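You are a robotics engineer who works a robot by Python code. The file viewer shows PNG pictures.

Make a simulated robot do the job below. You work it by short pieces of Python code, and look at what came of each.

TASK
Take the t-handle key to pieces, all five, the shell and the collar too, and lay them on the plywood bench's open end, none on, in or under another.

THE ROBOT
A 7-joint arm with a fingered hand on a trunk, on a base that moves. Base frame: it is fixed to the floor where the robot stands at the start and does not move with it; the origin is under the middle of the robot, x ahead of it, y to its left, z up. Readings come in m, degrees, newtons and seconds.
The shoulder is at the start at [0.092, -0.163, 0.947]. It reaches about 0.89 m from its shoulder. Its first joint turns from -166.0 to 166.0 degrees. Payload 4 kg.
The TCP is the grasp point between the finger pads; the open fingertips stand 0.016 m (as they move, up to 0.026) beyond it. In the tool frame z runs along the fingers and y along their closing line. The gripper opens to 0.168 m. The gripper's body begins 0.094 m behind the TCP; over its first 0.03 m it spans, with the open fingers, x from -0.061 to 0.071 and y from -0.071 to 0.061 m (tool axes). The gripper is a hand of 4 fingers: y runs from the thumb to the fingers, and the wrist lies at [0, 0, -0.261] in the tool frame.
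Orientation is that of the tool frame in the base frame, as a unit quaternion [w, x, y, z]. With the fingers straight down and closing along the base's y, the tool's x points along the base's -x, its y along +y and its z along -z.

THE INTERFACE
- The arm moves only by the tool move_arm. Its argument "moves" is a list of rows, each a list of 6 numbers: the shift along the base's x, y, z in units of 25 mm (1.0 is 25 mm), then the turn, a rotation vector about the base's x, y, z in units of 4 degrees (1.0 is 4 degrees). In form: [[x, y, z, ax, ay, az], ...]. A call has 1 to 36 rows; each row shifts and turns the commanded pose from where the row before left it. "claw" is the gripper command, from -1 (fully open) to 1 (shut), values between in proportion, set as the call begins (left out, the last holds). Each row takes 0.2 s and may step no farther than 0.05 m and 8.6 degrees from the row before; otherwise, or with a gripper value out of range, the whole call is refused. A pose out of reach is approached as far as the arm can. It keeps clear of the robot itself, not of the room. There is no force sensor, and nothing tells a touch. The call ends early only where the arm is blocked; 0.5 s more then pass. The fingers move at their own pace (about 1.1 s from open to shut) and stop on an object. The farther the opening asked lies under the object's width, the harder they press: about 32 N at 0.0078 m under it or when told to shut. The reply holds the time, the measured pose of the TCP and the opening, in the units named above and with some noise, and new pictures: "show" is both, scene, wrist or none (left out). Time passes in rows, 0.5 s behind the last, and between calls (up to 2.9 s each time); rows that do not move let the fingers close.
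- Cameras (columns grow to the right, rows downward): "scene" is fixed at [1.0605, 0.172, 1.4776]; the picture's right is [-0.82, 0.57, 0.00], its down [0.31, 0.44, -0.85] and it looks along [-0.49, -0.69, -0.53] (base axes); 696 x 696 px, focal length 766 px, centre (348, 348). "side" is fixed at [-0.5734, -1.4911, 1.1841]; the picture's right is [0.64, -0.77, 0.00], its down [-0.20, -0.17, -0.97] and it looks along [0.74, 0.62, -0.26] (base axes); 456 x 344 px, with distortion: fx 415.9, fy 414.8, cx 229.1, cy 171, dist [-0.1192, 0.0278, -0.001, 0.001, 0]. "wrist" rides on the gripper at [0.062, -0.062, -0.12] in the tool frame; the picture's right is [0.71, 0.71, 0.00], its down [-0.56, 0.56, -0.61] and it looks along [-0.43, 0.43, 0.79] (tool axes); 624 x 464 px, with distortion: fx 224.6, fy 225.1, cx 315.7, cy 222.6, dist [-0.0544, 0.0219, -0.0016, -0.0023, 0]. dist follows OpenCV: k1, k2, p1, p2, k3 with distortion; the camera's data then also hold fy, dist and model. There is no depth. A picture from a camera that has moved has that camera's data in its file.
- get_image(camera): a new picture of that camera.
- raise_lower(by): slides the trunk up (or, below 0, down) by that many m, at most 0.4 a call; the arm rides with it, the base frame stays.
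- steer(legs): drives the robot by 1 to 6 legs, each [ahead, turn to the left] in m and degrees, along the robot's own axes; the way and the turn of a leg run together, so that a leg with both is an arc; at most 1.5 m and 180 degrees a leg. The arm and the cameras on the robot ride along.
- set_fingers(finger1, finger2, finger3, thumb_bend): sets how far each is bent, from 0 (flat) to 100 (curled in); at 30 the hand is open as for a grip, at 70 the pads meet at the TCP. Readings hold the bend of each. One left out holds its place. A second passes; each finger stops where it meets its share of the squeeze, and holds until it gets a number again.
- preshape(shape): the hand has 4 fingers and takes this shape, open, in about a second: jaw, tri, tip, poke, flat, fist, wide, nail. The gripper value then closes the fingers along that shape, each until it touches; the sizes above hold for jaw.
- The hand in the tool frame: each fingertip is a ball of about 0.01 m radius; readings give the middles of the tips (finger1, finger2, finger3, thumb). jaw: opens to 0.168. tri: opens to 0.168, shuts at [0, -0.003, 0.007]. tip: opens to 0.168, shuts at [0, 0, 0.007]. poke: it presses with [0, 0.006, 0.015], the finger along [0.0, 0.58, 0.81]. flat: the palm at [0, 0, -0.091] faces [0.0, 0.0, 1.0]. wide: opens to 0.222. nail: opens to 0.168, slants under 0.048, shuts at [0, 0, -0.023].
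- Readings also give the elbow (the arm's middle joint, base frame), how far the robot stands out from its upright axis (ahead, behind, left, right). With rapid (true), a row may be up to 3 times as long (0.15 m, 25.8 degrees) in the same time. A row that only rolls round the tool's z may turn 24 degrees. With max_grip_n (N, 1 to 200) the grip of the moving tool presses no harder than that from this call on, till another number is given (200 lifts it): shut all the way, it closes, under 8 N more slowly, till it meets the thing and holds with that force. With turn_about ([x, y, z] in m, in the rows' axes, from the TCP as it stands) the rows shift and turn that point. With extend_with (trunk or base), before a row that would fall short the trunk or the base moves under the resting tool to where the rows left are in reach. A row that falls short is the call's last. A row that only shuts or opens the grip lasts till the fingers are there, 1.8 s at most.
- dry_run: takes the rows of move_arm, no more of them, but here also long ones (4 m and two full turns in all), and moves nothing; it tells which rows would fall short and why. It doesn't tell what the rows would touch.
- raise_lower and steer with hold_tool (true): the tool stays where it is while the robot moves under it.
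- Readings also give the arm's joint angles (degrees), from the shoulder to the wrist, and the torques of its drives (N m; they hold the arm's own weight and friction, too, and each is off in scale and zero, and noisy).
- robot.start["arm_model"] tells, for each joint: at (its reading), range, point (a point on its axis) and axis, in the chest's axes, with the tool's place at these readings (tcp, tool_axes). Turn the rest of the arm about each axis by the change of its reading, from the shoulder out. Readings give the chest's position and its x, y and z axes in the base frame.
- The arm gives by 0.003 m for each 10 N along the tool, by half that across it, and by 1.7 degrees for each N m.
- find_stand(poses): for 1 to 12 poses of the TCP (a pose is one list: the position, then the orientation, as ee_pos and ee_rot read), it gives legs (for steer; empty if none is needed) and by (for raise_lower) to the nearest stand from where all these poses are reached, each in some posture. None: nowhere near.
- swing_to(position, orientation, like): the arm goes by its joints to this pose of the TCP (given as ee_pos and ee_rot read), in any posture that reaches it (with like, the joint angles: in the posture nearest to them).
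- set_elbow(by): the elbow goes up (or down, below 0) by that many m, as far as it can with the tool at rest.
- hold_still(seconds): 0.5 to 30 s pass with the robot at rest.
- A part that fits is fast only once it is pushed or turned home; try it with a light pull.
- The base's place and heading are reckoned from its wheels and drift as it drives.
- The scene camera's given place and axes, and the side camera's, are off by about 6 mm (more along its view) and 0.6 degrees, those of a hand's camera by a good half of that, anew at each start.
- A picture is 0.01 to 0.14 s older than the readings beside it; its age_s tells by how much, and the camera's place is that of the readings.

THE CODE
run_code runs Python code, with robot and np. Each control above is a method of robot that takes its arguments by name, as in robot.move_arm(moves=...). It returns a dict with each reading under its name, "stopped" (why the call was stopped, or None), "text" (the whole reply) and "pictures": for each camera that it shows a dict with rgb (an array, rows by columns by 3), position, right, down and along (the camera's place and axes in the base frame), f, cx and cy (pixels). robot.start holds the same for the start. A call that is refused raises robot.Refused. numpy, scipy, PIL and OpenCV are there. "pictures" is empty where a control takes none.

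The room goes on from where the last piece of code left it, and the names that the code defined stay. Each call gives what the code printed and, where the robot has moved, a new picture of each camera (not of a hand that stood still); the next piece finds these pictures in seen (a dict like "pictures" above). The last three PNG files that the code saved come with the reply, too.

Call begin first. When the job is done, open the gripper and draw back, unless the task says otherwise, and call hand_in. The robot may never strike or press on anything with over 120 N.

Request:
begin()

```text
The code runs in /workdir/runs/start0.
time: 0.0
ee_pos: [0.3681, -0.2704, 1.0649]
ee_rot: [0.0, 0.0, 1.0, 0.0]
gripper_width: 0.1681
shape: jaw
bend: [30.0, 30.0, 30.0, 30.0]
fingertips: [[0.0932, -0.0004, 0.007], [-0.0004, 0.0925, 0.0068], [-0.0933, 0.0006, 0.007], [0.0, -0.0928, 0.0064]]
joint angles: [78.8, -45.7, -0.3, 90.3, -53.9, 90.0, -69.1]
joint torques: [0.09, 0.1, -6.47, -5.7, 0.06, 0.03, 0.0]
elbow: [0.1208, -0.1802, 1.2893]
trunk travel left (down, up): [-0.511, 0.079]
robot x, y, heading: [0.0017, 0.0031, 0.2]
stands out: [0.473, 0.255, 0.267, 0.375]
chest position: [0.0008, -0.0008, 1.0267]
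chest axes: [[1.0, 0.0, 0.0], [0.0, 1.0, 0.0001], [0.0, -0.0001, 1.0]]
at 0 s; pictures: scene, wrist, side
```

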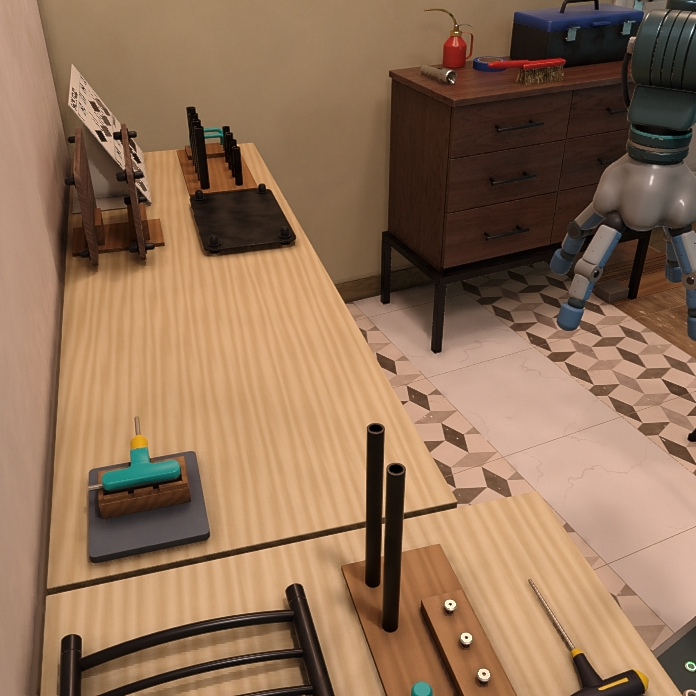

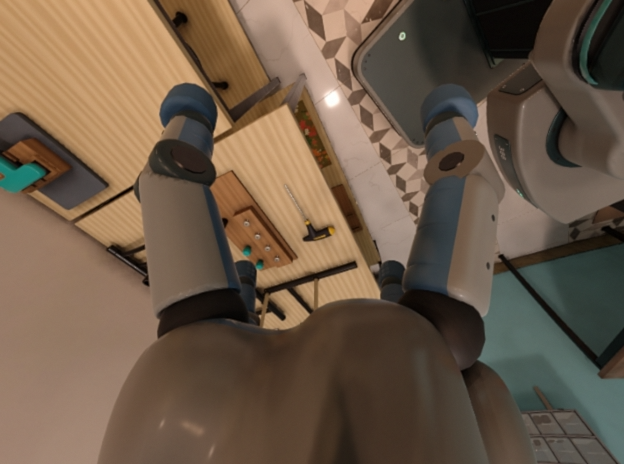

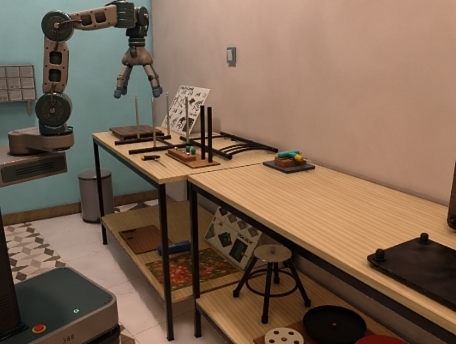

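```python
from PIL import Image
import cv2
print(robot.start.keys())
for k,v in robot.start['pictures'].items():
    print(k,{a:(b if a!='rgb' else b.shape) for a,b in v.items()})
print(robot.start['arm_model'])
def crop(p,x0,y0,x1,y1,s,name):
    im=Image.fromarray(p['rgb'] if isinstance(p,dict) else p).crop((x0,y0,x1,y1)).resize((int((x1-x0)*s),int((y1-y0)*s)),Image.BICUBIC)
    im.save(name)
P=robot.start['pictures']
crop(P['scene'],70,400,230,570,6,'a.png')
crop(P['side'],250,135,330,185,10,'b.png')
crop(P['wrist'],0,100,130,230,6,'c.png')
```

```text
dict_keys(['stopped', 'text', 'time', 'ee_pos', 'ee_rot', 'gripper_width', 'shape', 'bend', 'fingertips', 'joint angles', 'joint torques', 'elbow', 'trunk travel left (down, up)', 'robot x, y, heading', 'stands out', 'chest position', 'chest axes', 'pictures', 'arm_model'])
scene {'position': array([1.0605, 0.172 , 1.4776]), 'right': array([-0.8189,  0.574 ,  0.    ]), 'down': array([ 0.3061,  0.4367, -0.846 ]), 'along': array([-0.4855, -0.6927, -0.5332]), 'f': 765.7, 'cx': 348.0, 'cy': 348.0, 'age_s': 0.033, 'rgb': (696, 696, 3)}
wrist {'position': array([ 0.3086, -0.3329,  1.1838]), 'right': array([-0.7077,  0.7065,  0.    ]), 'down': array([0.5572, 0.5582, 0.6148]), 'along': array([ 0.4344,  0.4351, -0.7886]), 'f': 224.6, 'cx': 315.7, 'cy': 222.6, 'fy': 225.1, 'dist': array([-0.0544,  0.0219, -0.0016, -0.0023,  0.    ]), 'model': 'radial', 'age_s': 0.045, 'rgb': (464, 624, 3)}
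side {'position': array([-0.5734, -1.4911,  1.1841]), 'right': array([ 0.6422, -0.7665,  0.    ]), 'down': array([-0.2007, -0.1682, -0.9651]), 'along': array([ 0.7398,  0.6198, -0.2619]), 'f': 415.9, 'cx': 229.1, 'cy': 171.0, 'fy': 414.8, 'dist': array([-0.1192,  0.0278, -0.001 ,  0.001 ,  0.    ]), 'model': 'radial', 'age_s': 0.043, 'rgb': (344, 456, 3)}
{'at': [78.77, -45.73, -0.32, 90.32, -53.91, 89.99, -69.14], 'range': [[-164.0, 164.0], [-135.0, 135.0], [-84.0, 118.0], [2.0, 147.0], [-84.0, 84.0], [-115.0, 115.0], [-172.0, 172.0]], 'point': [[0.06, 0.0001, -0.1597], [0.0924, -0.1628, -0.0797], [0.0924, -0.1628, 0.0001], [0.1213, -0.1815, 0.2625], [0.2986, -0.2968, 0.2985], [0.3686, -0.2702, 0.2985], [0.3686, -0.2702, 0.2285]], 'axis': [[0.0, -0.0001, -1.0], [0.0, -0.0001, -1.0], [0.5451, 0.8384, -0.0001], [0.5451, 0.8384, -0.0001], [-0.0001, 0.0, -1.0], [-0.3563, 0.9344, 0.0], [0.0, 0.0, -1.0]], 'slides': [False, False, False, False, False, False, False], 'tcp': [0.3686, -0.2702, 0.0377], 'tool_axes': [[-1.0, -0.0002, 0.0], [-0.0002, 1.0, 0.0], [0.0, 0.0, -1.0]]}
at 0 s; pictures: a.png, b.png, c.png
```

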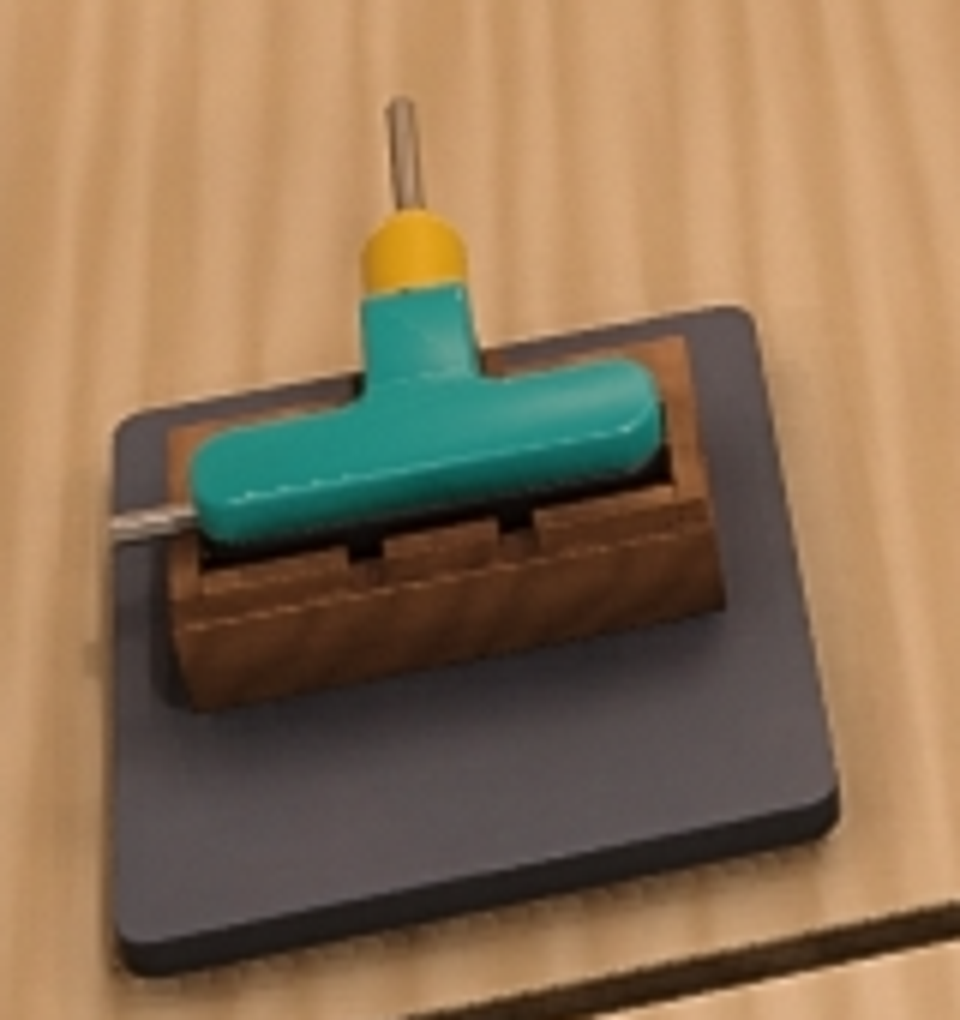

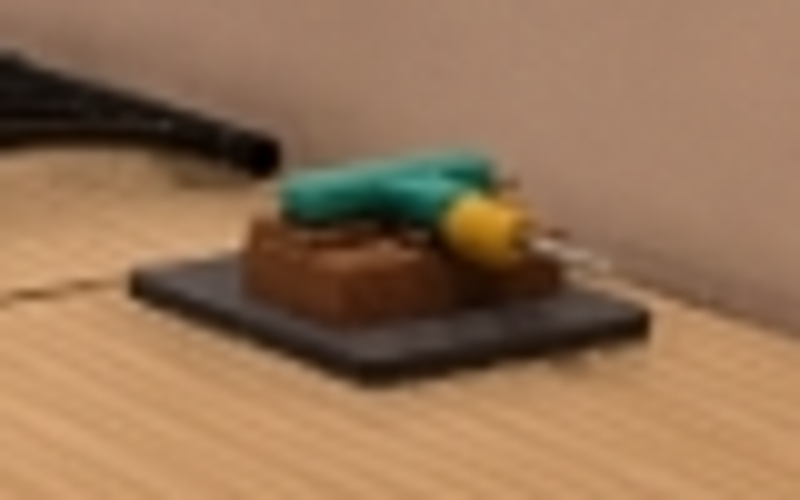

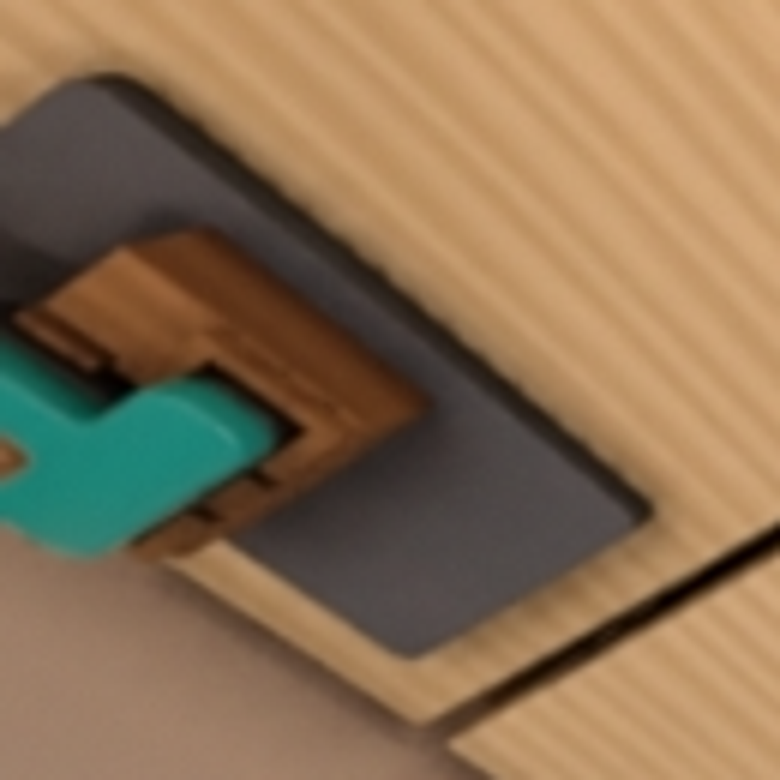

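```python
from scipy.spatial.transform import Rotation as Rot
np.set_printoptions(precision=4,suppress=True)
def KD(c):
    K=np.array([[c['f'],0,c['cx']],[0,c.get('fy',c['f']),c['cy']],[0,0,1.]])
    D=np.array(c.get('dist',np.zeros(5)),float)
    return K,D
def ray(c,u,v):
    K,D=KD(c)
    x,y=cv2.undistortPointsIter(np.array([[[u,v]]],float),K,D,None,None,(3,100,1e-10))[0,0]
    d=x*np.array(c['right'])+y*np.array(c['down'])+np.array(c['along'])
    return np.array(c['position']),d/np.linalg.norm(d)
def onz(c,u,v,z):
    o,d=ray(c,u,v); return o+d*(z-o[2])/d[2]
def proj(c,p):
    K,D=KD(c)
    p=np.atleast_2d(p)-np.array(c['position'])
    q=np.stack([p@c['right'],p@c['down'],p@c['along']],1)
    return cv2.projectPoints(q,np.zeros(3),np.zeros(3),K,D)[0][:,0]
def tri(*obs):
    A=np.zeros((3,3));b=np.zeros(3);rs=[]
    for c,u,v in obs:
        o,d=ray(c,u,v);M=np.eye(3)-np.outer(d,d);A+=M;b+=M@o;rs.append((o,M))
    p=np.linalg.solve(A,b)
    return p,[round(float(np.linalg.norm(M@(p-o))),4) for o,M in rs]
S=P['scene'];Sd=P['side'];W=P['wrist']
print('collar',tri((S,70+415/6,400+255/6),(Sd,250+485/10,135+230/10)))
print('tip',tri((S,70+400/6,400+100/6),(Sd,250+610/10,135+265/10)))
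print('plate corner near robot,-y',tri((S,70+748/6,400+310/6),(Sd,250+365/10,135+360/10),(W,100/6,100+78/6)))
print('plate corner near robot,+y',tri((S,70+835/6,400+795/6),(Sd,250+132/10,135+272/10),(W,640/6,100+520/6)))
print('bench corner',tri((S,456,503),(Sd,188,177),(W,210,140)))
for uv in [(456,503),(47,587),(253,143),(130,152),(535,491),(375,590),(395,630)]:
    print(uv,onz(S,*uv,0.75))
```

```text
collar (array([ 0.824 , -0.6747,  0.8025]), [0.0034, 0.0034])
tip (array([ 0.8042, -0.7394,  0.8005]), [0.0061, 0.0061])
plate corner near robot,-y (array([ 0.7547, -0.6559,  0.757 ]), [0.0055, 0.0113, 0.0123])
plate corner near robot,+y (array([ 0.809 , -0.503 ,  0.7572]), [0.0056, 0.0139, 0.012])
bench corner (array([ 0.5221, -0.3702,  0.7535]), [0.0151, 0.0169, 0.0234])
(456, 503) [ 0.5037 -0.3685  0.75  ]
(47, 587) [ 0.9984 -0.5417  0.75  ]
(253, 143) [-0.0447 -1.9176  0.75  ]
(130, 152) [ 0.3006 -2.0521  0.75  ]
(535, 491) [ 0.3991 -0.3238  0.75  ]
(375, 590) [ 0.6809 -0.3137  0.75  ]
(395, 630) [ 0.6961 -0.2557  0.75  ]
at 0 s; pictures: none, as the robot has not moved
```

```python
print('led',tri((W,402,36),(Sd,77,310),(S,690,665)))
print('posts',tri((S,375,428),(Sd,203,106)),tri((S,396,468),(Sd,210,107)))
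z=tri((W,402,36),(Sd,77,310))[0][2]
for uv in [(353,70),(365,50),(415,146),(385,110),(400,0)]:
    print(uv,onz(W,*uv,z))
th=np.radians(-19.4)
def quat(R):
    q=Rot.from_matrix(R).as_quat(); return [q[3],q[0],q[1],q[2]]
def Rq(q): return Rot.from_quat([q[1],q[2],q[3],q[0]]).as_matrix()
R0=Rq([0,0,1,0])
def Rz(a): return Rot.from_euler('z',a,degrees=True).as_matrix()
for a in [-19.4,-109.4,70.6,160.6]:
    print(a,robot.find_stand(poses=[[0.84,-0.61,0.80]+quat(Rz(a)@R0),[0.84,-0.61,0.9]+quat(Rz(a)@R0)])['text'])
crop(S,500,560,696,696,5,'a.png')
crop(Sd,0,0,456,344,3,'b.png')
```

```text
led (array([ 0.0822, -0.1738,  0.2721]), [0.0079, 0.0093, 0.0081])
posts (array([ 0.6832, -0.3068,  0.9966]), [0.0072, 0.0072]) (array([ 0.7106, -0.2823,  0.9839]), [0.0215, 0.0215])
(353, 70) [ 0.2542 -0.2038  0.2613]
(365, 50) [ 0.1898 -0.2191  0.2613]
(415, 146) [0.238  0.1835 0.2613]
(385, 110) [ 0.2489 -0.0197  0.2613]
(400, 0) [ 0.0412 -0.2405  0.2613]
-19.4 legs: None
by: None
-109.4 legs: None
by: None
70.6 legs: None
by: None
160.6 legs: None
by: None
at 0 s; pictures: scene, wrist, side, a.png, b.png
```

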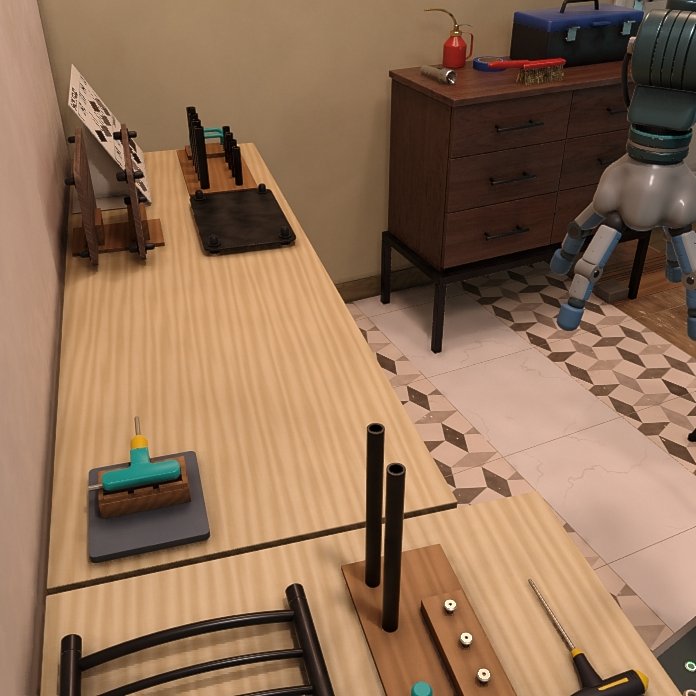

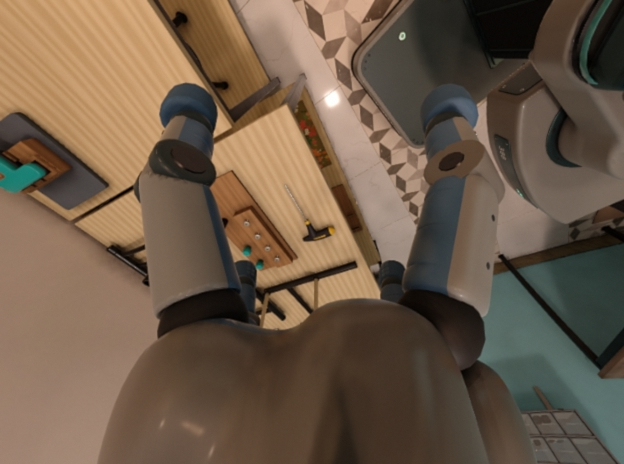

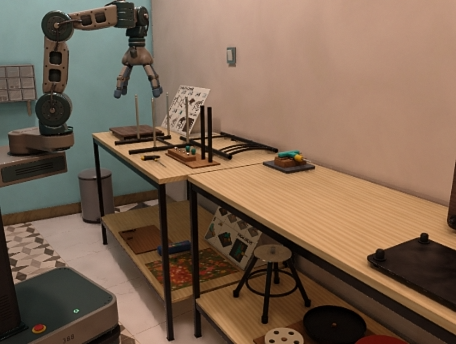

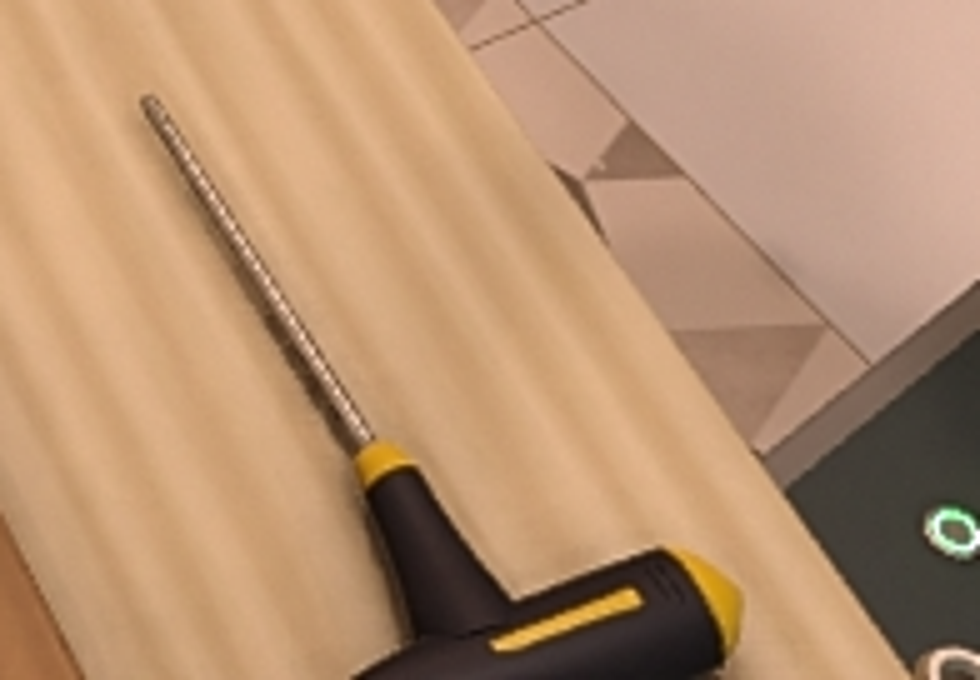

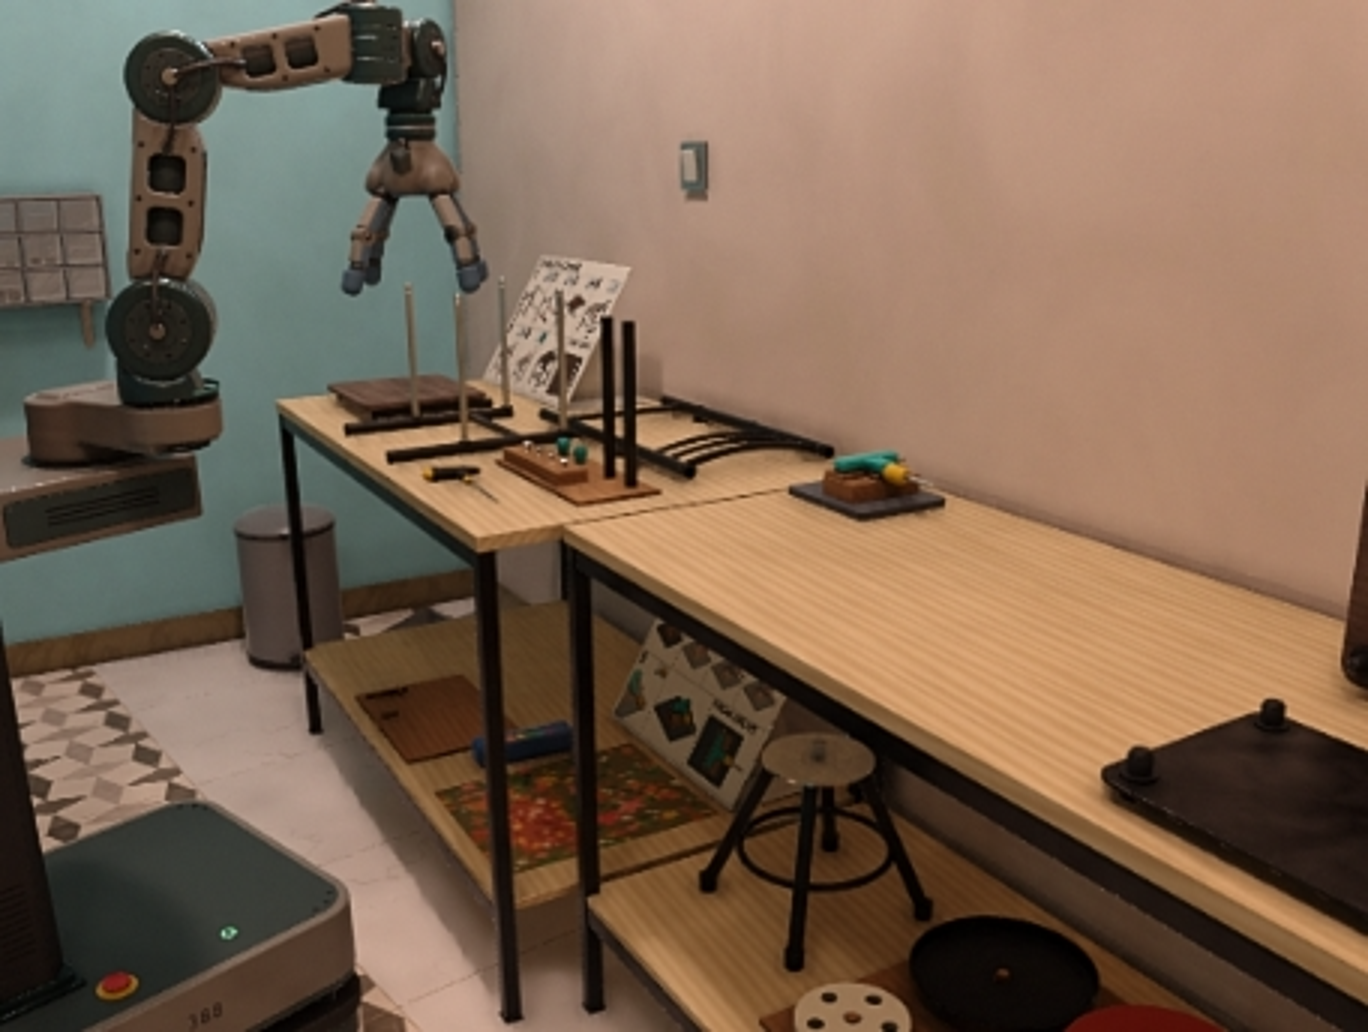

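```python
def avg(cam,n=8):
    ims=[]
    for i in range(n):
        r=robot.get_image(camera=cam); p=r['pictures'][cam]; ims.append(p['rgb'].astype(float))
    p=dict(p); p['rgb']=np.clip(np.mean(ims,0),0,255).astype(np.uint8); return p
Sd0=avg('side'); S0=avg('scene')
def gam(a,g=0.6): return (255*(a/255.)**g).astype(np.uint8)
crop(gam(Sd0['rgb']),195,200,270,275,12,'a.png')
crop(gam(S0['rgb']),80,410,220,530,8,'b.png')
crop(gam(Sd0['rgb']),255,140,325,180,14,'c.png')
```

```text
at 0 s; pictures: a.png, b.png, c.png
```

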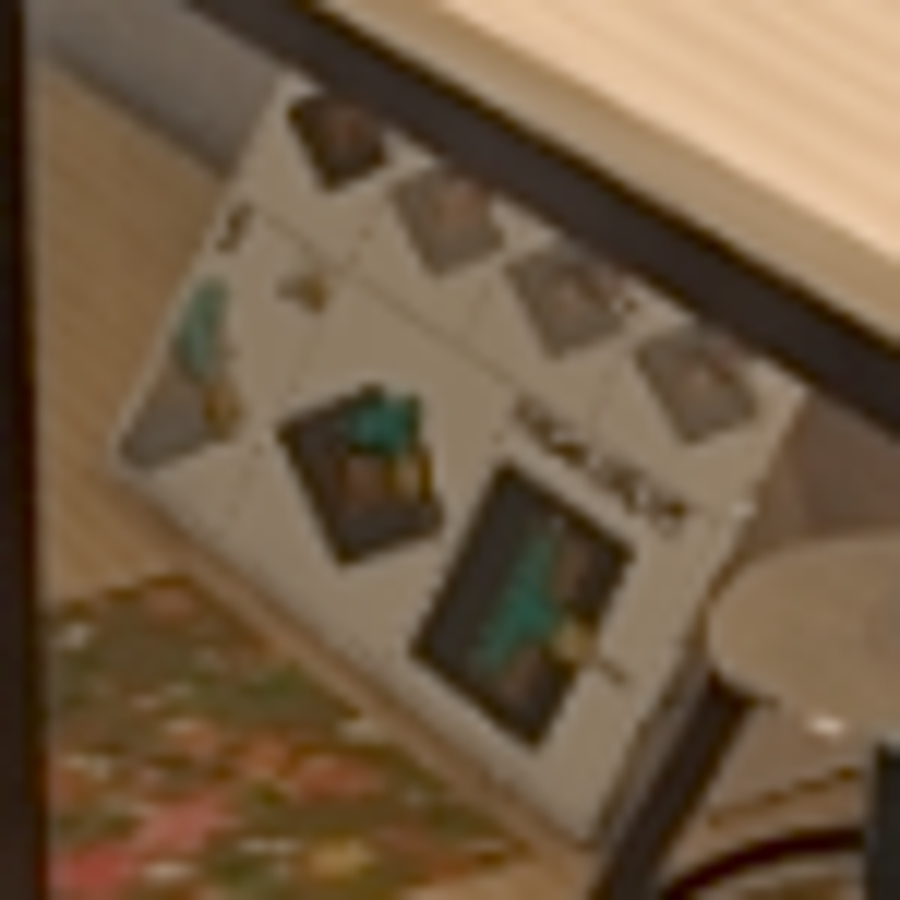

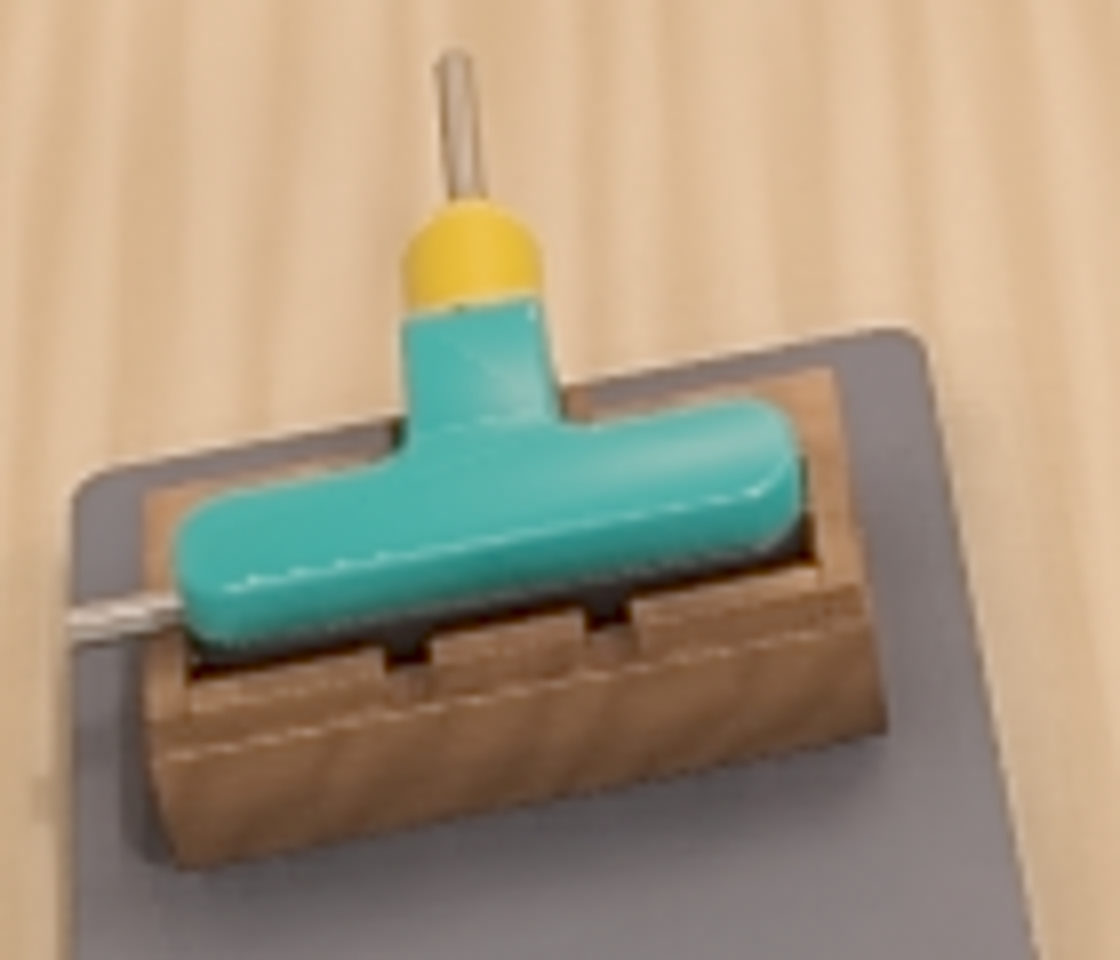

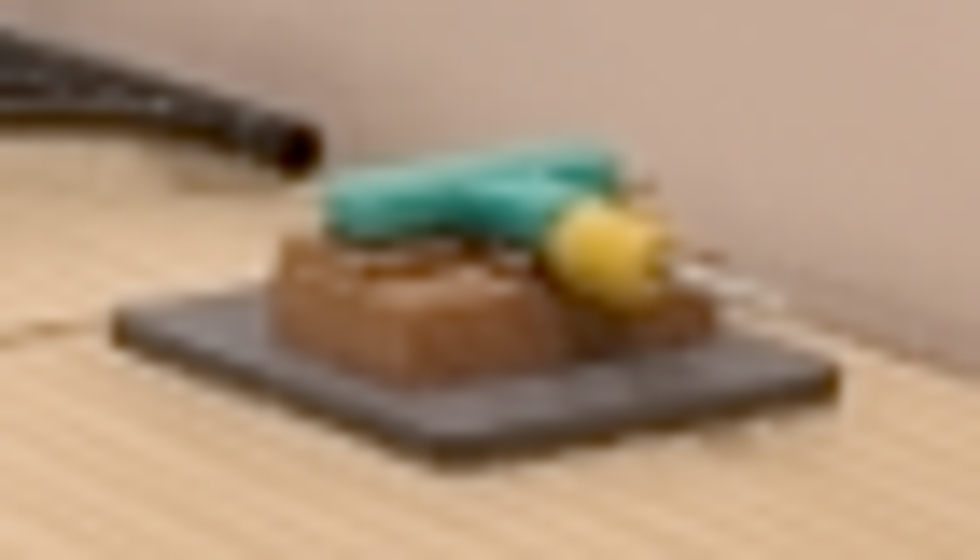

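```python
r=robot.steer(legs=[[0,-109.4],[0.49,0],[0,90],[0.2,0]])
print(r['text'])
```

```text
time: 12.5
ee_pos: [0.2757, -0.9225, 1.0648]
ee_rot: [0.001, 0.178, 0.984, 0.0]
gripper_width: 0.1681
shape: jaw
bend: [30.0, 30.0, 30.0, 30.0]
fingertips: [[0.0932, -0.0004, 0.007], [-0.0004, 0.0925, 0.0068], [-0.0933, 0.0006, 0.007], [0.0, -0.0928, 0.0064]]
joint angles: [78.7, -45.6, -0.4, 90.4, -53.9, 90.0, -69.2]
joint torques: [0.18, -0.24, -6.59, -5.56, -0.07, -0.1, 0.02]
elbow: [0.0752, -0.7507, 1.2882]
trunk travel left (down, up): [-0.511, 0.079]
robot x, y, heading: [0.0246, -0.5397, -20.6]
stands out: [0.473, 0.259, 0.267, 0.376]
chest position: [0.0249, -0.5412, 1.0277]
chest axes: [[0.9369, -0.3495, 0.0005], [0.3495, 0.9369, 0.0001], [-0.0005, 0.0001, 1.0]]
at 13 s; pictures: scene, wrist, side
```

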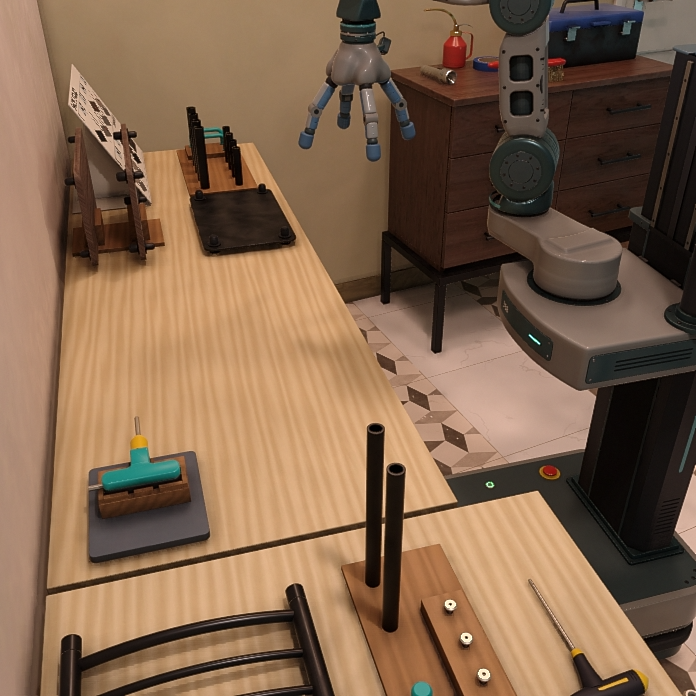

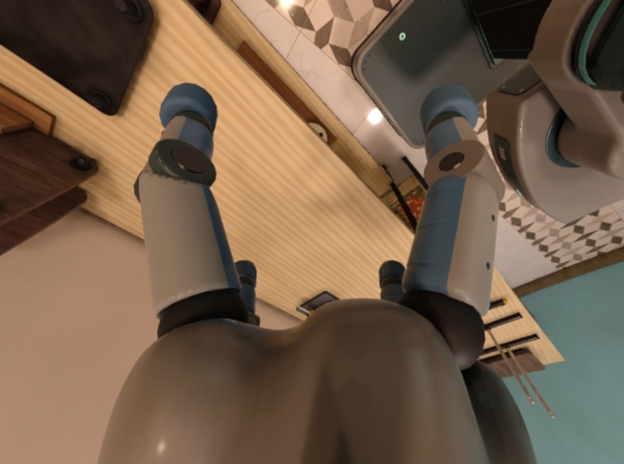

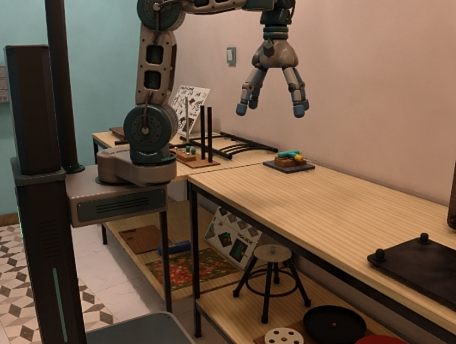

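```python
def tips_w(r):
    R=Rq(r['ee_rot']); return np.array(r['ee_pos'])+np.array(r['fingertips'])@R.T
print(proj(seen['scene'],tips_w(r)))
print(proj(seen['side'],tips_w(r)))
print(proj(seen['wrist'],tips_w(r)))
n_=np.array([np.cos(th),np.sin(th),0]); t_=np.array([-np.sin(th),np.cos(th),0]); z_=np.array([0,0,1.])
def ntz(p): p=np.asarray(p); return np.stack([p@n_,p@t_,p[...,2]],-1)
def xyz(q): q=np.asarray(q,float); return q[...,0:1]*n_+q[...,1:2]*t_+q[...,2:3]*z_
W=seen['wrist']
print('base edge',[ntz(onz(W,*uv,0.26)) for uv in [(352,70),(385,110),(413,145)]])
print('shelf edge',[ntz(onz(W,*uv,0.25)) for uv in [(232,0),(300,75),(380,165)]])
print('bench edge',[ntz(onz(W,*uv,0.75)) for uv in [(187,0),(335,150),(400,220)]])
print(ntz([0.0246,-0.5397,0]))
crop(W,180,0,520,260,3,'a.png')
crop(seen['scene'],280,0,440,180,5,'b.png')
```

```text
[[405.8717 140.1039]
 [370.1454 160.3423]
 [304.7971 148.1619]
 [343.2894 129.0305]]
[[241.3508 114.6571]
 [253.5157 108.2571]
 [303.484  109.9939]
 [297.7917 116.456 ]]
[[445.4388 104.4519]
 [391.8905 273.3195]
 [241.2637 273.811 ]
 [188.9101 104.9309]]
base edge [array([ 0.4539, -0.7138,  0.26  ]), array([ 0.4498, -0.5272,  0.26  ]), array([ 0.4465, -0.3336,  0.26  ])]
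shelf edge [array([ 0.5893, -1.1083,  0.25  ]), array([ 0.5913, -0.8328,  0.25  ]), array([ 0.5977, -0.3556,  0.25  ])]
bench edge [array([ 0.5878, -1.0096,  0.75  ]), array([ 0.591, -0.704,  0.75 ]), array([ 0.5981, -0.4637,  0.75  ])]
[ 0.2025 -0.5009  0.    ]
at 13 s; pictures: a.png, b.png
```

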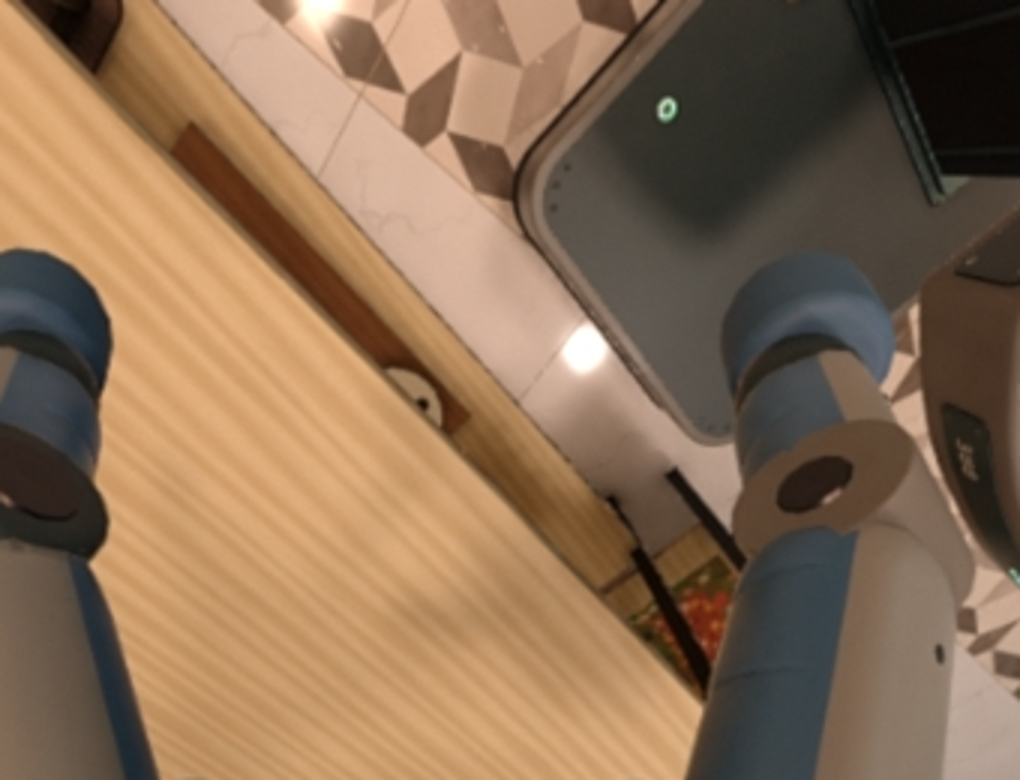

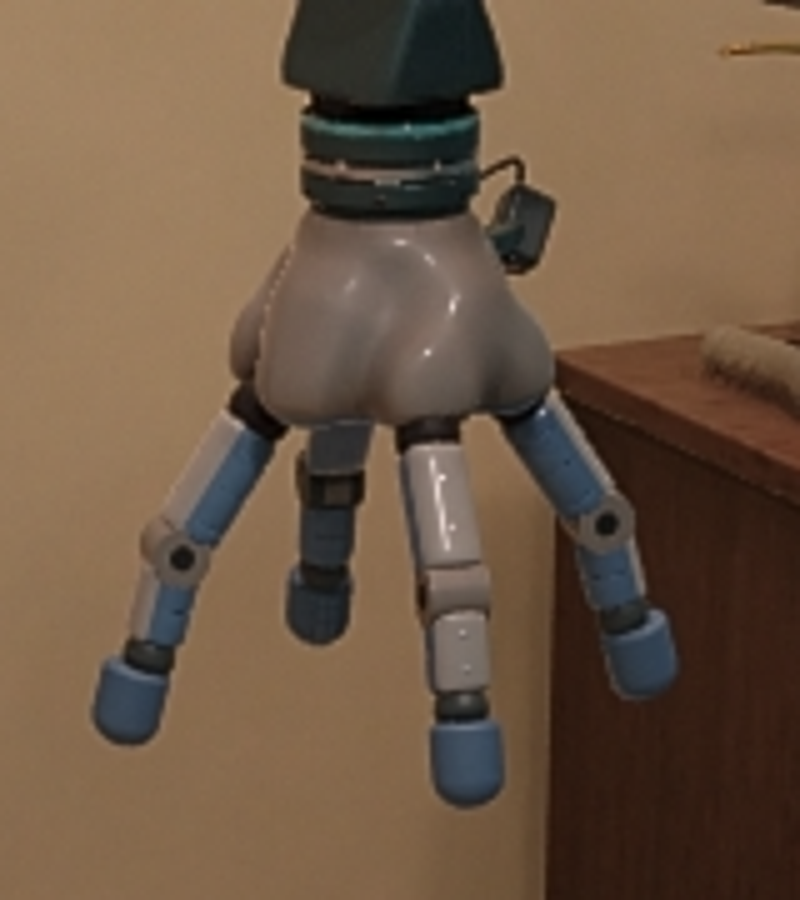

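```python
r=robot.steer(legs=[[0.105,0.5]])
print(r['text'])
AM=robot.start['arm_model']
def fk(q,chest_p,chest_ax,upto=False):
    T=np.eye(4); pts=[]
    for i in range(7):
        p=np.array(AM['point'][i]); a=np.array(AM['axis'][i]); a=a/np.linalg.norm(a)
        pts.append(T[:3,:3]@p+T[:3,3])
        R=Rot.from_rotvec(a*np.radians(q[i]-AM['at'][i])).as_matrix()
        M=np.eye(4);M[:3,:3]=R;M[:3,3]=p-R@p;T=T@M
    C=np.array(chest_ax).T
    pos=C@(T[:3,:3]@np.array(AM['tcp'])+T[:3,3])+chest_p
    R=C@T[:3,:3]@np.array(AM['tool_axes']).T
    if upto: return pos,R,[C@p+chest_p for p in pts]
    return pos,R
print(fk(r['joint angles'],np.array(r['chest position']),r['chest axes']),Rq(r['ee_rot']))
def rows_to(p0,R0_,p1,R1,step=0.03,ang=6.0,n=None):
    d=np.asarray(p1)-np.asarray(p0); rv=np.degrees(Rot.from_matrix(R1@R0_.T).as_rotvec())
    if n is None: n=max(1,int(np.ceil(max(np.linalg.norm(d)/step,np.linalg.norm(rv)/ang))))
    return [list(d/n/0.025)+list(rv/n/4) for _ in range(n)]
for a in [0,90,-90,180]:
  for z in [0.80,0.90]:
    rows=rows_to(r['ee_pos'],Rq(r['ee_rot']),[0.84,-0.61,z],Rz(-19.4+a)@R0,step=0.05,ang=8)
    print(a,z,robot.dry_run(moves=rows)['text'])
```

```text
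time: 13.9
ee_pos: [0.3812, -0.958, 1.0644]
ee_rot: [0.0, 0.173, 0.985, 0.001]
gripper_width: 0.1681
shape: jaw
bend: [30.0, 30.0, 30.0, 30.0]
fingertips: [[0.0932, -0.0004, 0.007], [-0.0004, 0.0925, 0.0068], [-0.0933, 0.0006, 0.007], [0.0, -0.0928, 0.0064]]
joint angles: [78.7, -45.6, -0.4, 90.4, -53.9, 90.0, -69.2]
joint torques: [0.1, 0.06, -6.51, -5.88, 0.03, 0.1, -0.01]
elbow: [0.181, -0.788, 1.2897]
trunk travel left (down, up): [-0.511, 0.079]
robot x, y, heading: [0.1269, -0.5779, -20.0]
stands out: [0.474, 0.26, 0.267, 0.375]
chest position: [0.1268, -0.5787, 1.0261]
chest axes: [[0.9399, -0.3414, -0.0005], [0.3414, 0.9399, 0.0001], [0.0005, -0.0003, 1.0]]
(array([ 0.3808, -0.9585,  1.0636]), array([[-0.9399,  0.3414, -0.0007],
       [ 0.3414,  0.9399,  0.0003],
       [ 0.0007,  0.    , -1.    ]])) [[-0.9402  0.3408  0.0003]
 [ 0.3408  0.9401  0.002 ]
 [ 0.0003  0.002  -1.    ]]
0 0.8 every row is in reach
fingertips at the last pose, as now bent (base frame): [[0.752, -0.579, 0.793], [0.871, -0.522, 0.793], [0.928, -0.641, 0.793], [0.809, -0.697, 0.794]]
0 0.9 every row is in reach
fingertips at the last pose, as now bent (base frame): [[0.752, -0.579, 0.893], [0.87, -0.522, 0.893], [0.927, -0.641, 0.893], [0.808, -0.698, 0.893]]
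90 0.8 every row is in reach
fingertips at the last pose, as now bent (base frame): [[0.809, -0.697, 0.793], [0.752, -0.579, 0.793], [0.871, -0.522, 0.794], [0.928, -0.641, 0.794]]
90 0.9 every row is in reach
fingertips at the last pose, as now bent (base frame): [[0.808, -0.698, 0.893], [0.752, -0.579, 0.893], [0.87, -0.522, 0.893], [0.927, -0.641, 0.893]]
-90 0.8 every row is in reach
fingertips at the last pose, as now bent (base frame): [[0.871, -0.522, 0.793], [0.928, -0.64, 0.793], [0.809, -0.697, 0.794], [0.752, -0.579, 0.794]]
-90 0.9 every row is in reach
fingertips at the last pose, as now bent (base frame): [[0.87, -0.522, 0.893], [0.927, -0.641, 0.893], [0.808, -0.698, 0.893], [0.752, -0.579, 0.893]]
180 0.8 every row is in reach
fingertips at the last pose, as now bent (base frame): [[0.926, -0.642, 0.793], [0.808, -0.698, 0.793], [0.751, -0.58, 0.793], [0.869, -0.523, 0.793]]
180 0.9 every row is in reach
fingertips at the last pose, as now bent (base frame): [[0.926, -0.642, 0.894], [0.808, -0.698, 0.894], [0.751, -0.58, 0.894], [0.869, -0.523, 0.894]]
at 14 s; pictures: scene, wrist, side
```

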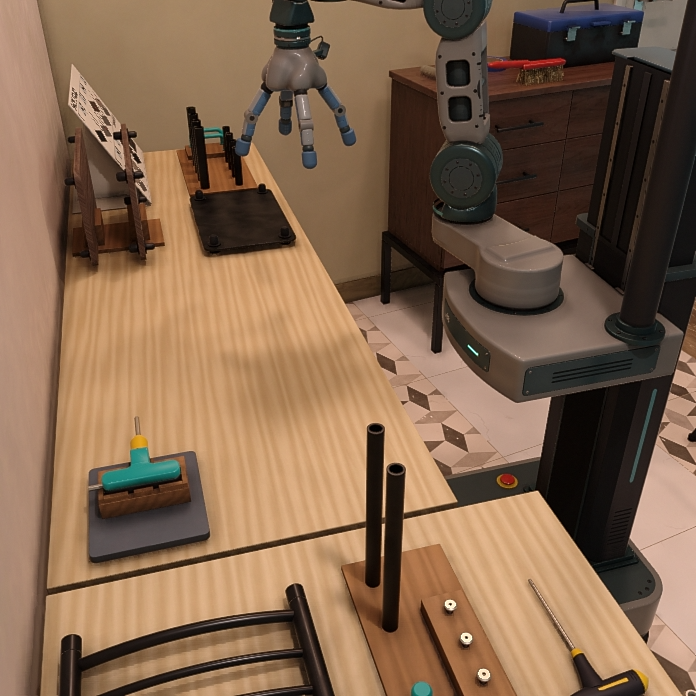

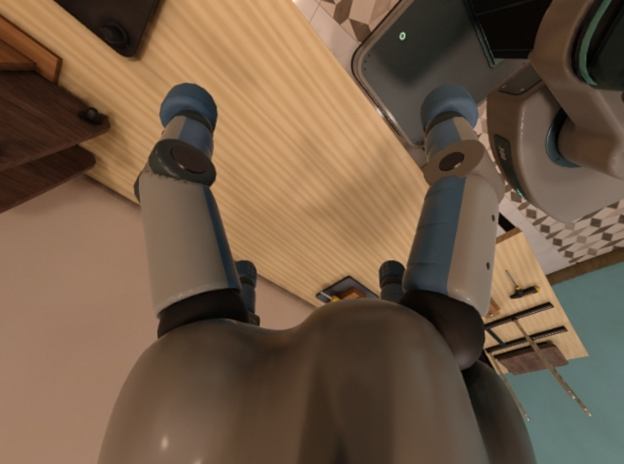

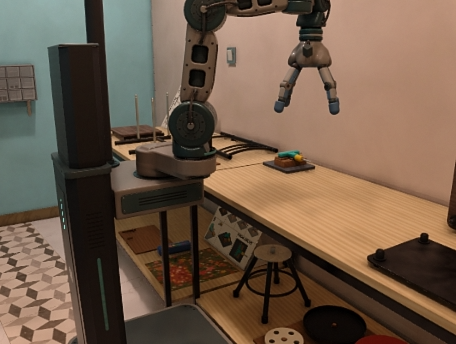

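```python
last=r
def rd():
    global last
    last=robot.get_image(camera='wrist'); return last
def st(r=None):
    r=r or last
    R=Rq(r['ee_rot']); rv=np.degrees(Rot.from_matrix(R@(Rz(-19.4)@R0).T).as_rotvec())
    print('t',r['time'],'ntz',ntz(r['ee_pos']),'rv',np.round(ntz(rv),2),'w',r['gripper_width'],'stop',r['stopped'],'\n  q',r['joint angles'],'tau',r['joint torques'],'\n  bend',r['bend'],'tips',r['fingertips'])
def Ry(a): return Rz(-19.4+a)@R0
def go(q,R=None,step=0.025,ang=6.0,claw=None,n=None,**kw):
    global last
    p0=np.array(last['ee_pos']);Rc=Rq(last['ee_rot'])
    if R is None: R=Rc
    rows=rows_to(p0,Rc,xyz(q),R,step,ang,n)
    for i in range(0,len(rows),36):
        k=dict(kw)
        if claw is not None: k['claw']=claw
        last=robot.move_arm(moves=rows[i:i+36],**k)
        if last['stopped']: print('STOPPED',last['stopped']); break
    return last
def rel(d,rv=(0,0,0),n=None,step=0.01,claw=None,**kw):
    global last
    d=xyz(np.array(d,float)); rv=xyz(np.array(rv,float))
    if n is None: n=max(1,int(np.ceil(max(np.linalg.norm(d)/step,np.linalg.norm(rv)/4))))
    rows=[list(d/n/0.025)+list(rv/n/4)]*n
    for i in range(0,len(rows),36):
        k=dict(kw)
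        if claw is not None: k['claw']=claw
        last=robot.move_arm(moves=rows[i:i+36],**k)
        if last['stopped']: print('STOPPED',last['stopped']); break
    return last
print(list(rd().keys()))
go([0.88,-0.42,0.95],Ry(0)); st()
go([0.97,-0.32,0.90],Ry(0)); st()
```

```text
['stopped', 'text', 'taken', 'pictures']
Traceback (most recent call last):
  File "code8", line 34, in <module>
    go([0.88,-0.42,0.95],Ry(0)); st()
    ~~^^^^^^^^^^^^^^^^^^^^^^^^^
  File "code8", line 13, in go
    p0=np.array(last['ee_pos']);Rc=Rq(last['ee_rot'])
                ~~~~^^^^^^^^^^
KeyError: 'ee_pos'
at 14 s; pictures: none, as the robot has not moved
```

```python
last=r
def rd():
    global last
    last=robot.hold_still(seconds=0.5); return last
go([0.88,-0.42,0.95],Ry(0)); st()
go([0.97,-0.32,0.90],Ry(0)); st()
```

```text
t 18.0 ntz [ 0.8798 -0.4216  0.9517] rv [-0.32 -0.17 -0.3 ] w 0.1681 stop None 
  q [62.5, -85.6, 48.6, 41.1, -40.8, 90.5, -26.5] tau [-0.29, -0.03, -13.77, -5.93, 0.0, 0.06, 0.02] 
  bend [30.0, 30.0, 30.0, 30.0] tips [[0.0932, -0.0004, 0.007], [-0.0004, 0.0925, 0.0068], [-0.0933, 0.0006, 0.007], [0.0, -0.0928, 0.0064]]
t 19.7 ntz [ 0.9689 -0.3191  0.8982] rv [0.32 0.17 0.29] w 0.1681 stop None 
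  q [27.7, -54.4, 60.0, 30.8, -29.1, 89.2, -35.2] tau [-0.43, -0.14, -14.68, -5.8, -0.07, 0.11, 0.05] 
  bend [30.0, 30.0, 30.0, 30.0] tips [[0.0932, -0.0004, 0.007], [-0.0004, 0.0925, 0.0068], [-0.0933, 0.0006, 0.007], [0.0, -0.0928, 0.0064]]
at 20 s; pictures: scene, wrist, side
```

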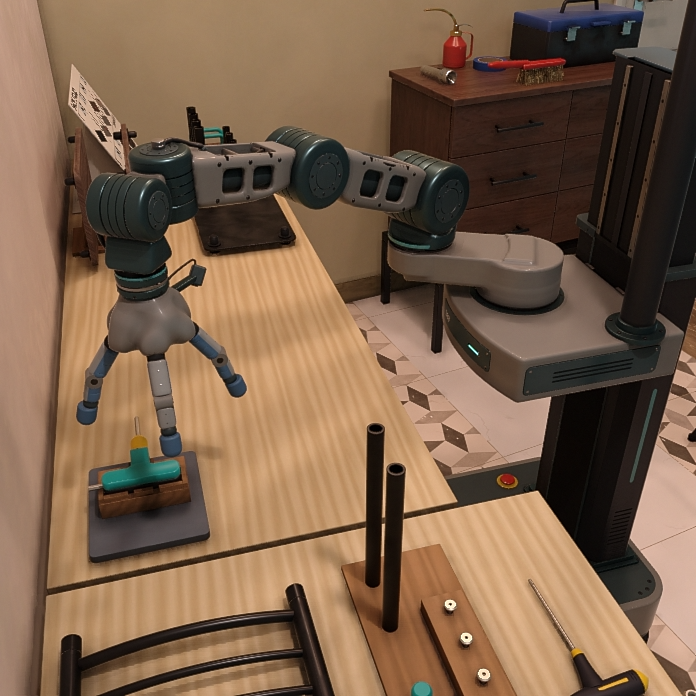

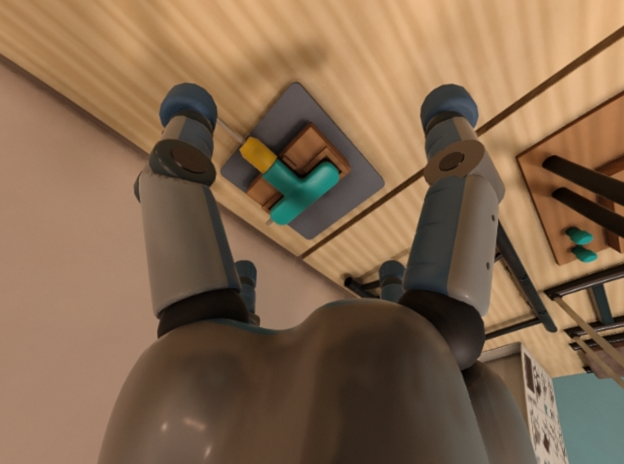

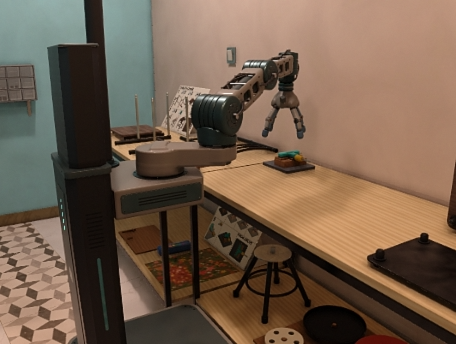

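```python
cmd={'p':xyz([0.9698,-0.3187,0.8983]),'R':Rq(last['ee_rot'])}
def mv(rows,claw=None,**kw):
    global last
    for i in range(0,len(rows),36):
        k=dict(kw)
        if claw is not None: k['claw']=claw
        ch=[[float(x) for x in rw] for rw in rows[i:i+36]]
        last=robot.move_arm(moves=ch,**k)
        for rw in ch:
            cmd['p']=cmd['p']+np.array(rw[:3])*0.025
            cmd['R']=Rot.from_rotvec(np.radians(np.array(rw[3:])*4)).as_matrix()@cmd['R']
        if last['stopped']:
            print('STOPPED',last['stopped']); cmd['p']=np.array(last['ee_pos']); cmd['R']=Rq(last['ee_rot']); break
    return last
def go(q,R=None,step=0.025,ang=6.0,claw=None,n=None,**kw):
    if R is None: R=cmd['R']
    return mv(rows_to(cmd['p'],cmd['R'],xyz(q),R,step,ang,n),claw,**kw)
def rel(d,rv=(0,0,0),n=None,step=0.01,claw=None,**kw):
    d=xyz(np.array(d,float)); rv=xyz(np.array(rv,float))
    if n is None: n=max(1,int(np.ceil(max(np.linalg.norm(d)/step,np.linalg.norm(rv)/4))))
    return mv([list(d/n/0.025)+list(rv/n/4)]*n,claw,**kw)
def meas(n=4):
    ps=[];qs=[]
    for i in range(n):
        rd(); ps.append(last['ee_pos']); qs.append(Rq(last['ee_rot']))
    return np.mean(ps,0),Rot.from_matrix(np.array(qs)).mean().as_matrix()
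def snap(n=3,scene=False):
    p,R=meas(3)
    w=avg('wrist',n); w['tcp']=p; w['R']=R; w['tips']=np.array(last['fingertips'])
    if scene: w['scene']=avg('scene',n); w['side']=avg('side',n)
    return w
V=[]
for a,q in [(0,[0.98,-0.33,0.865]),(45,[0.98,-0.33,0.865]),(90,[0.98,-0.33,0.865]),(135,[0.98,-0.33,0.865])]:
    go(q,Ry(a)); V.append(snap(scene=True)); st()
def sheet(ims,name,cols=2):
    ims=[np.asarray(i) for i in ims]
    while len(ims)%cols: ims.append(np.zeros_like(ims[0]))
    Image.fromarray(np.vstack([np.hstack(ims[i:i+cols]) for i in range(0,len(ims),cols)])).save(name)
def cr(p,x0,y0,x1,y1,s,g=1.0):
    a=p['rgb'] if isinstance(p,dict) else p
    if g!=1: a=gam(a,g)
    return np.asarray(Image.fromarray(a).crop((x0,y0,x1,y1)).resize((int((x1-x0)*s),int((y1-y0)*s)),Image.BICUBIC))
sheet([cr(v,190,20,450,280,3,0.7) for v in V],'a.png')
```

```text
t 22.1 ntz [ 0.9788 -0.3296  0.864 ] rv [-0.45 -0.08 -0.16] w 0.1681 stop None 
  q [31.2, -57.2, 69.4, 19.9, -30.1, 90.8, -34.4] tau [-0.11, 0.25, -15.61, -5.85, 0.04, 0.07, 0.0] 
  bend [30.0, 30.0, 30.0, 30.0] tips [[0.0932, -0.0004, 0.007], [-0.0004, 0.0925, 0.0068], [-0.0933, 0.0006, 0.007], [0.0, -0.0928, 0.0064]]
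t 25.7 ntz [ 0.9804 -0.3296  0.8632] rv [-0.23 -0.04 44.94] w 0.1681 stop None 
  q [25.1, -47.8, 68.8, 21.0, -49.2, 90.3, -63.6] tau [0.0, 0.19, -15.52, -5.72, 0.08, 0.06, -0.02] 
  bend [30.0, 30.0, 30.0, 30.0] tips [[0.0932, -0.0004, 0.007], [-0.0004, 0.0925, 0.0068], [-0.0933, 0.0006, 0.007], [0.0, -0.0928, 0.0064]]
t 29.2 ntz [ 0.98   -0.3292  0.863 ] rv [-0.23 -0.17 89.86] w 0.1681 stop None 
  q [18.1, -37.8, 69.0, 20.6, -66.3, 90.1, -94.5] tau [-0.07, 0.24, -15.29, -5.79, 0.04, 0.02, 0.0] 
  bend [30.0, 30.0, 30.0, 30.0] tips [[0.0932, -0.0004, 0.007], [-0.0004, 0.0925, 0.0068], [-0.0933, 0.0006, 0.007], [0.0, -0.0928, 0.0064]]
t 32.8 ntz [ 0.981  -0.3294  0.8643] rv [ -0.07  -0.46 134.98] w 0.1681 stop None 
  q [13.7, -31.6, 68.5, 21.4, -72.9, 89.8, -134.7] tau [0.01, 0.28, -15.1, -5.47, 0.05, -0.05, -0.01] 
  bend [30.0, 30.0, 30.0, 30.0] tips [[0.0932, -0.0004, 0.007], [-0.0004, 0.0925, 0.0068], [-0.0933, 0.0006, 0.007], [0.0, -0.0928, 0.0064]]
at 33 s; pictures: scene, wrist, side, a.png
```

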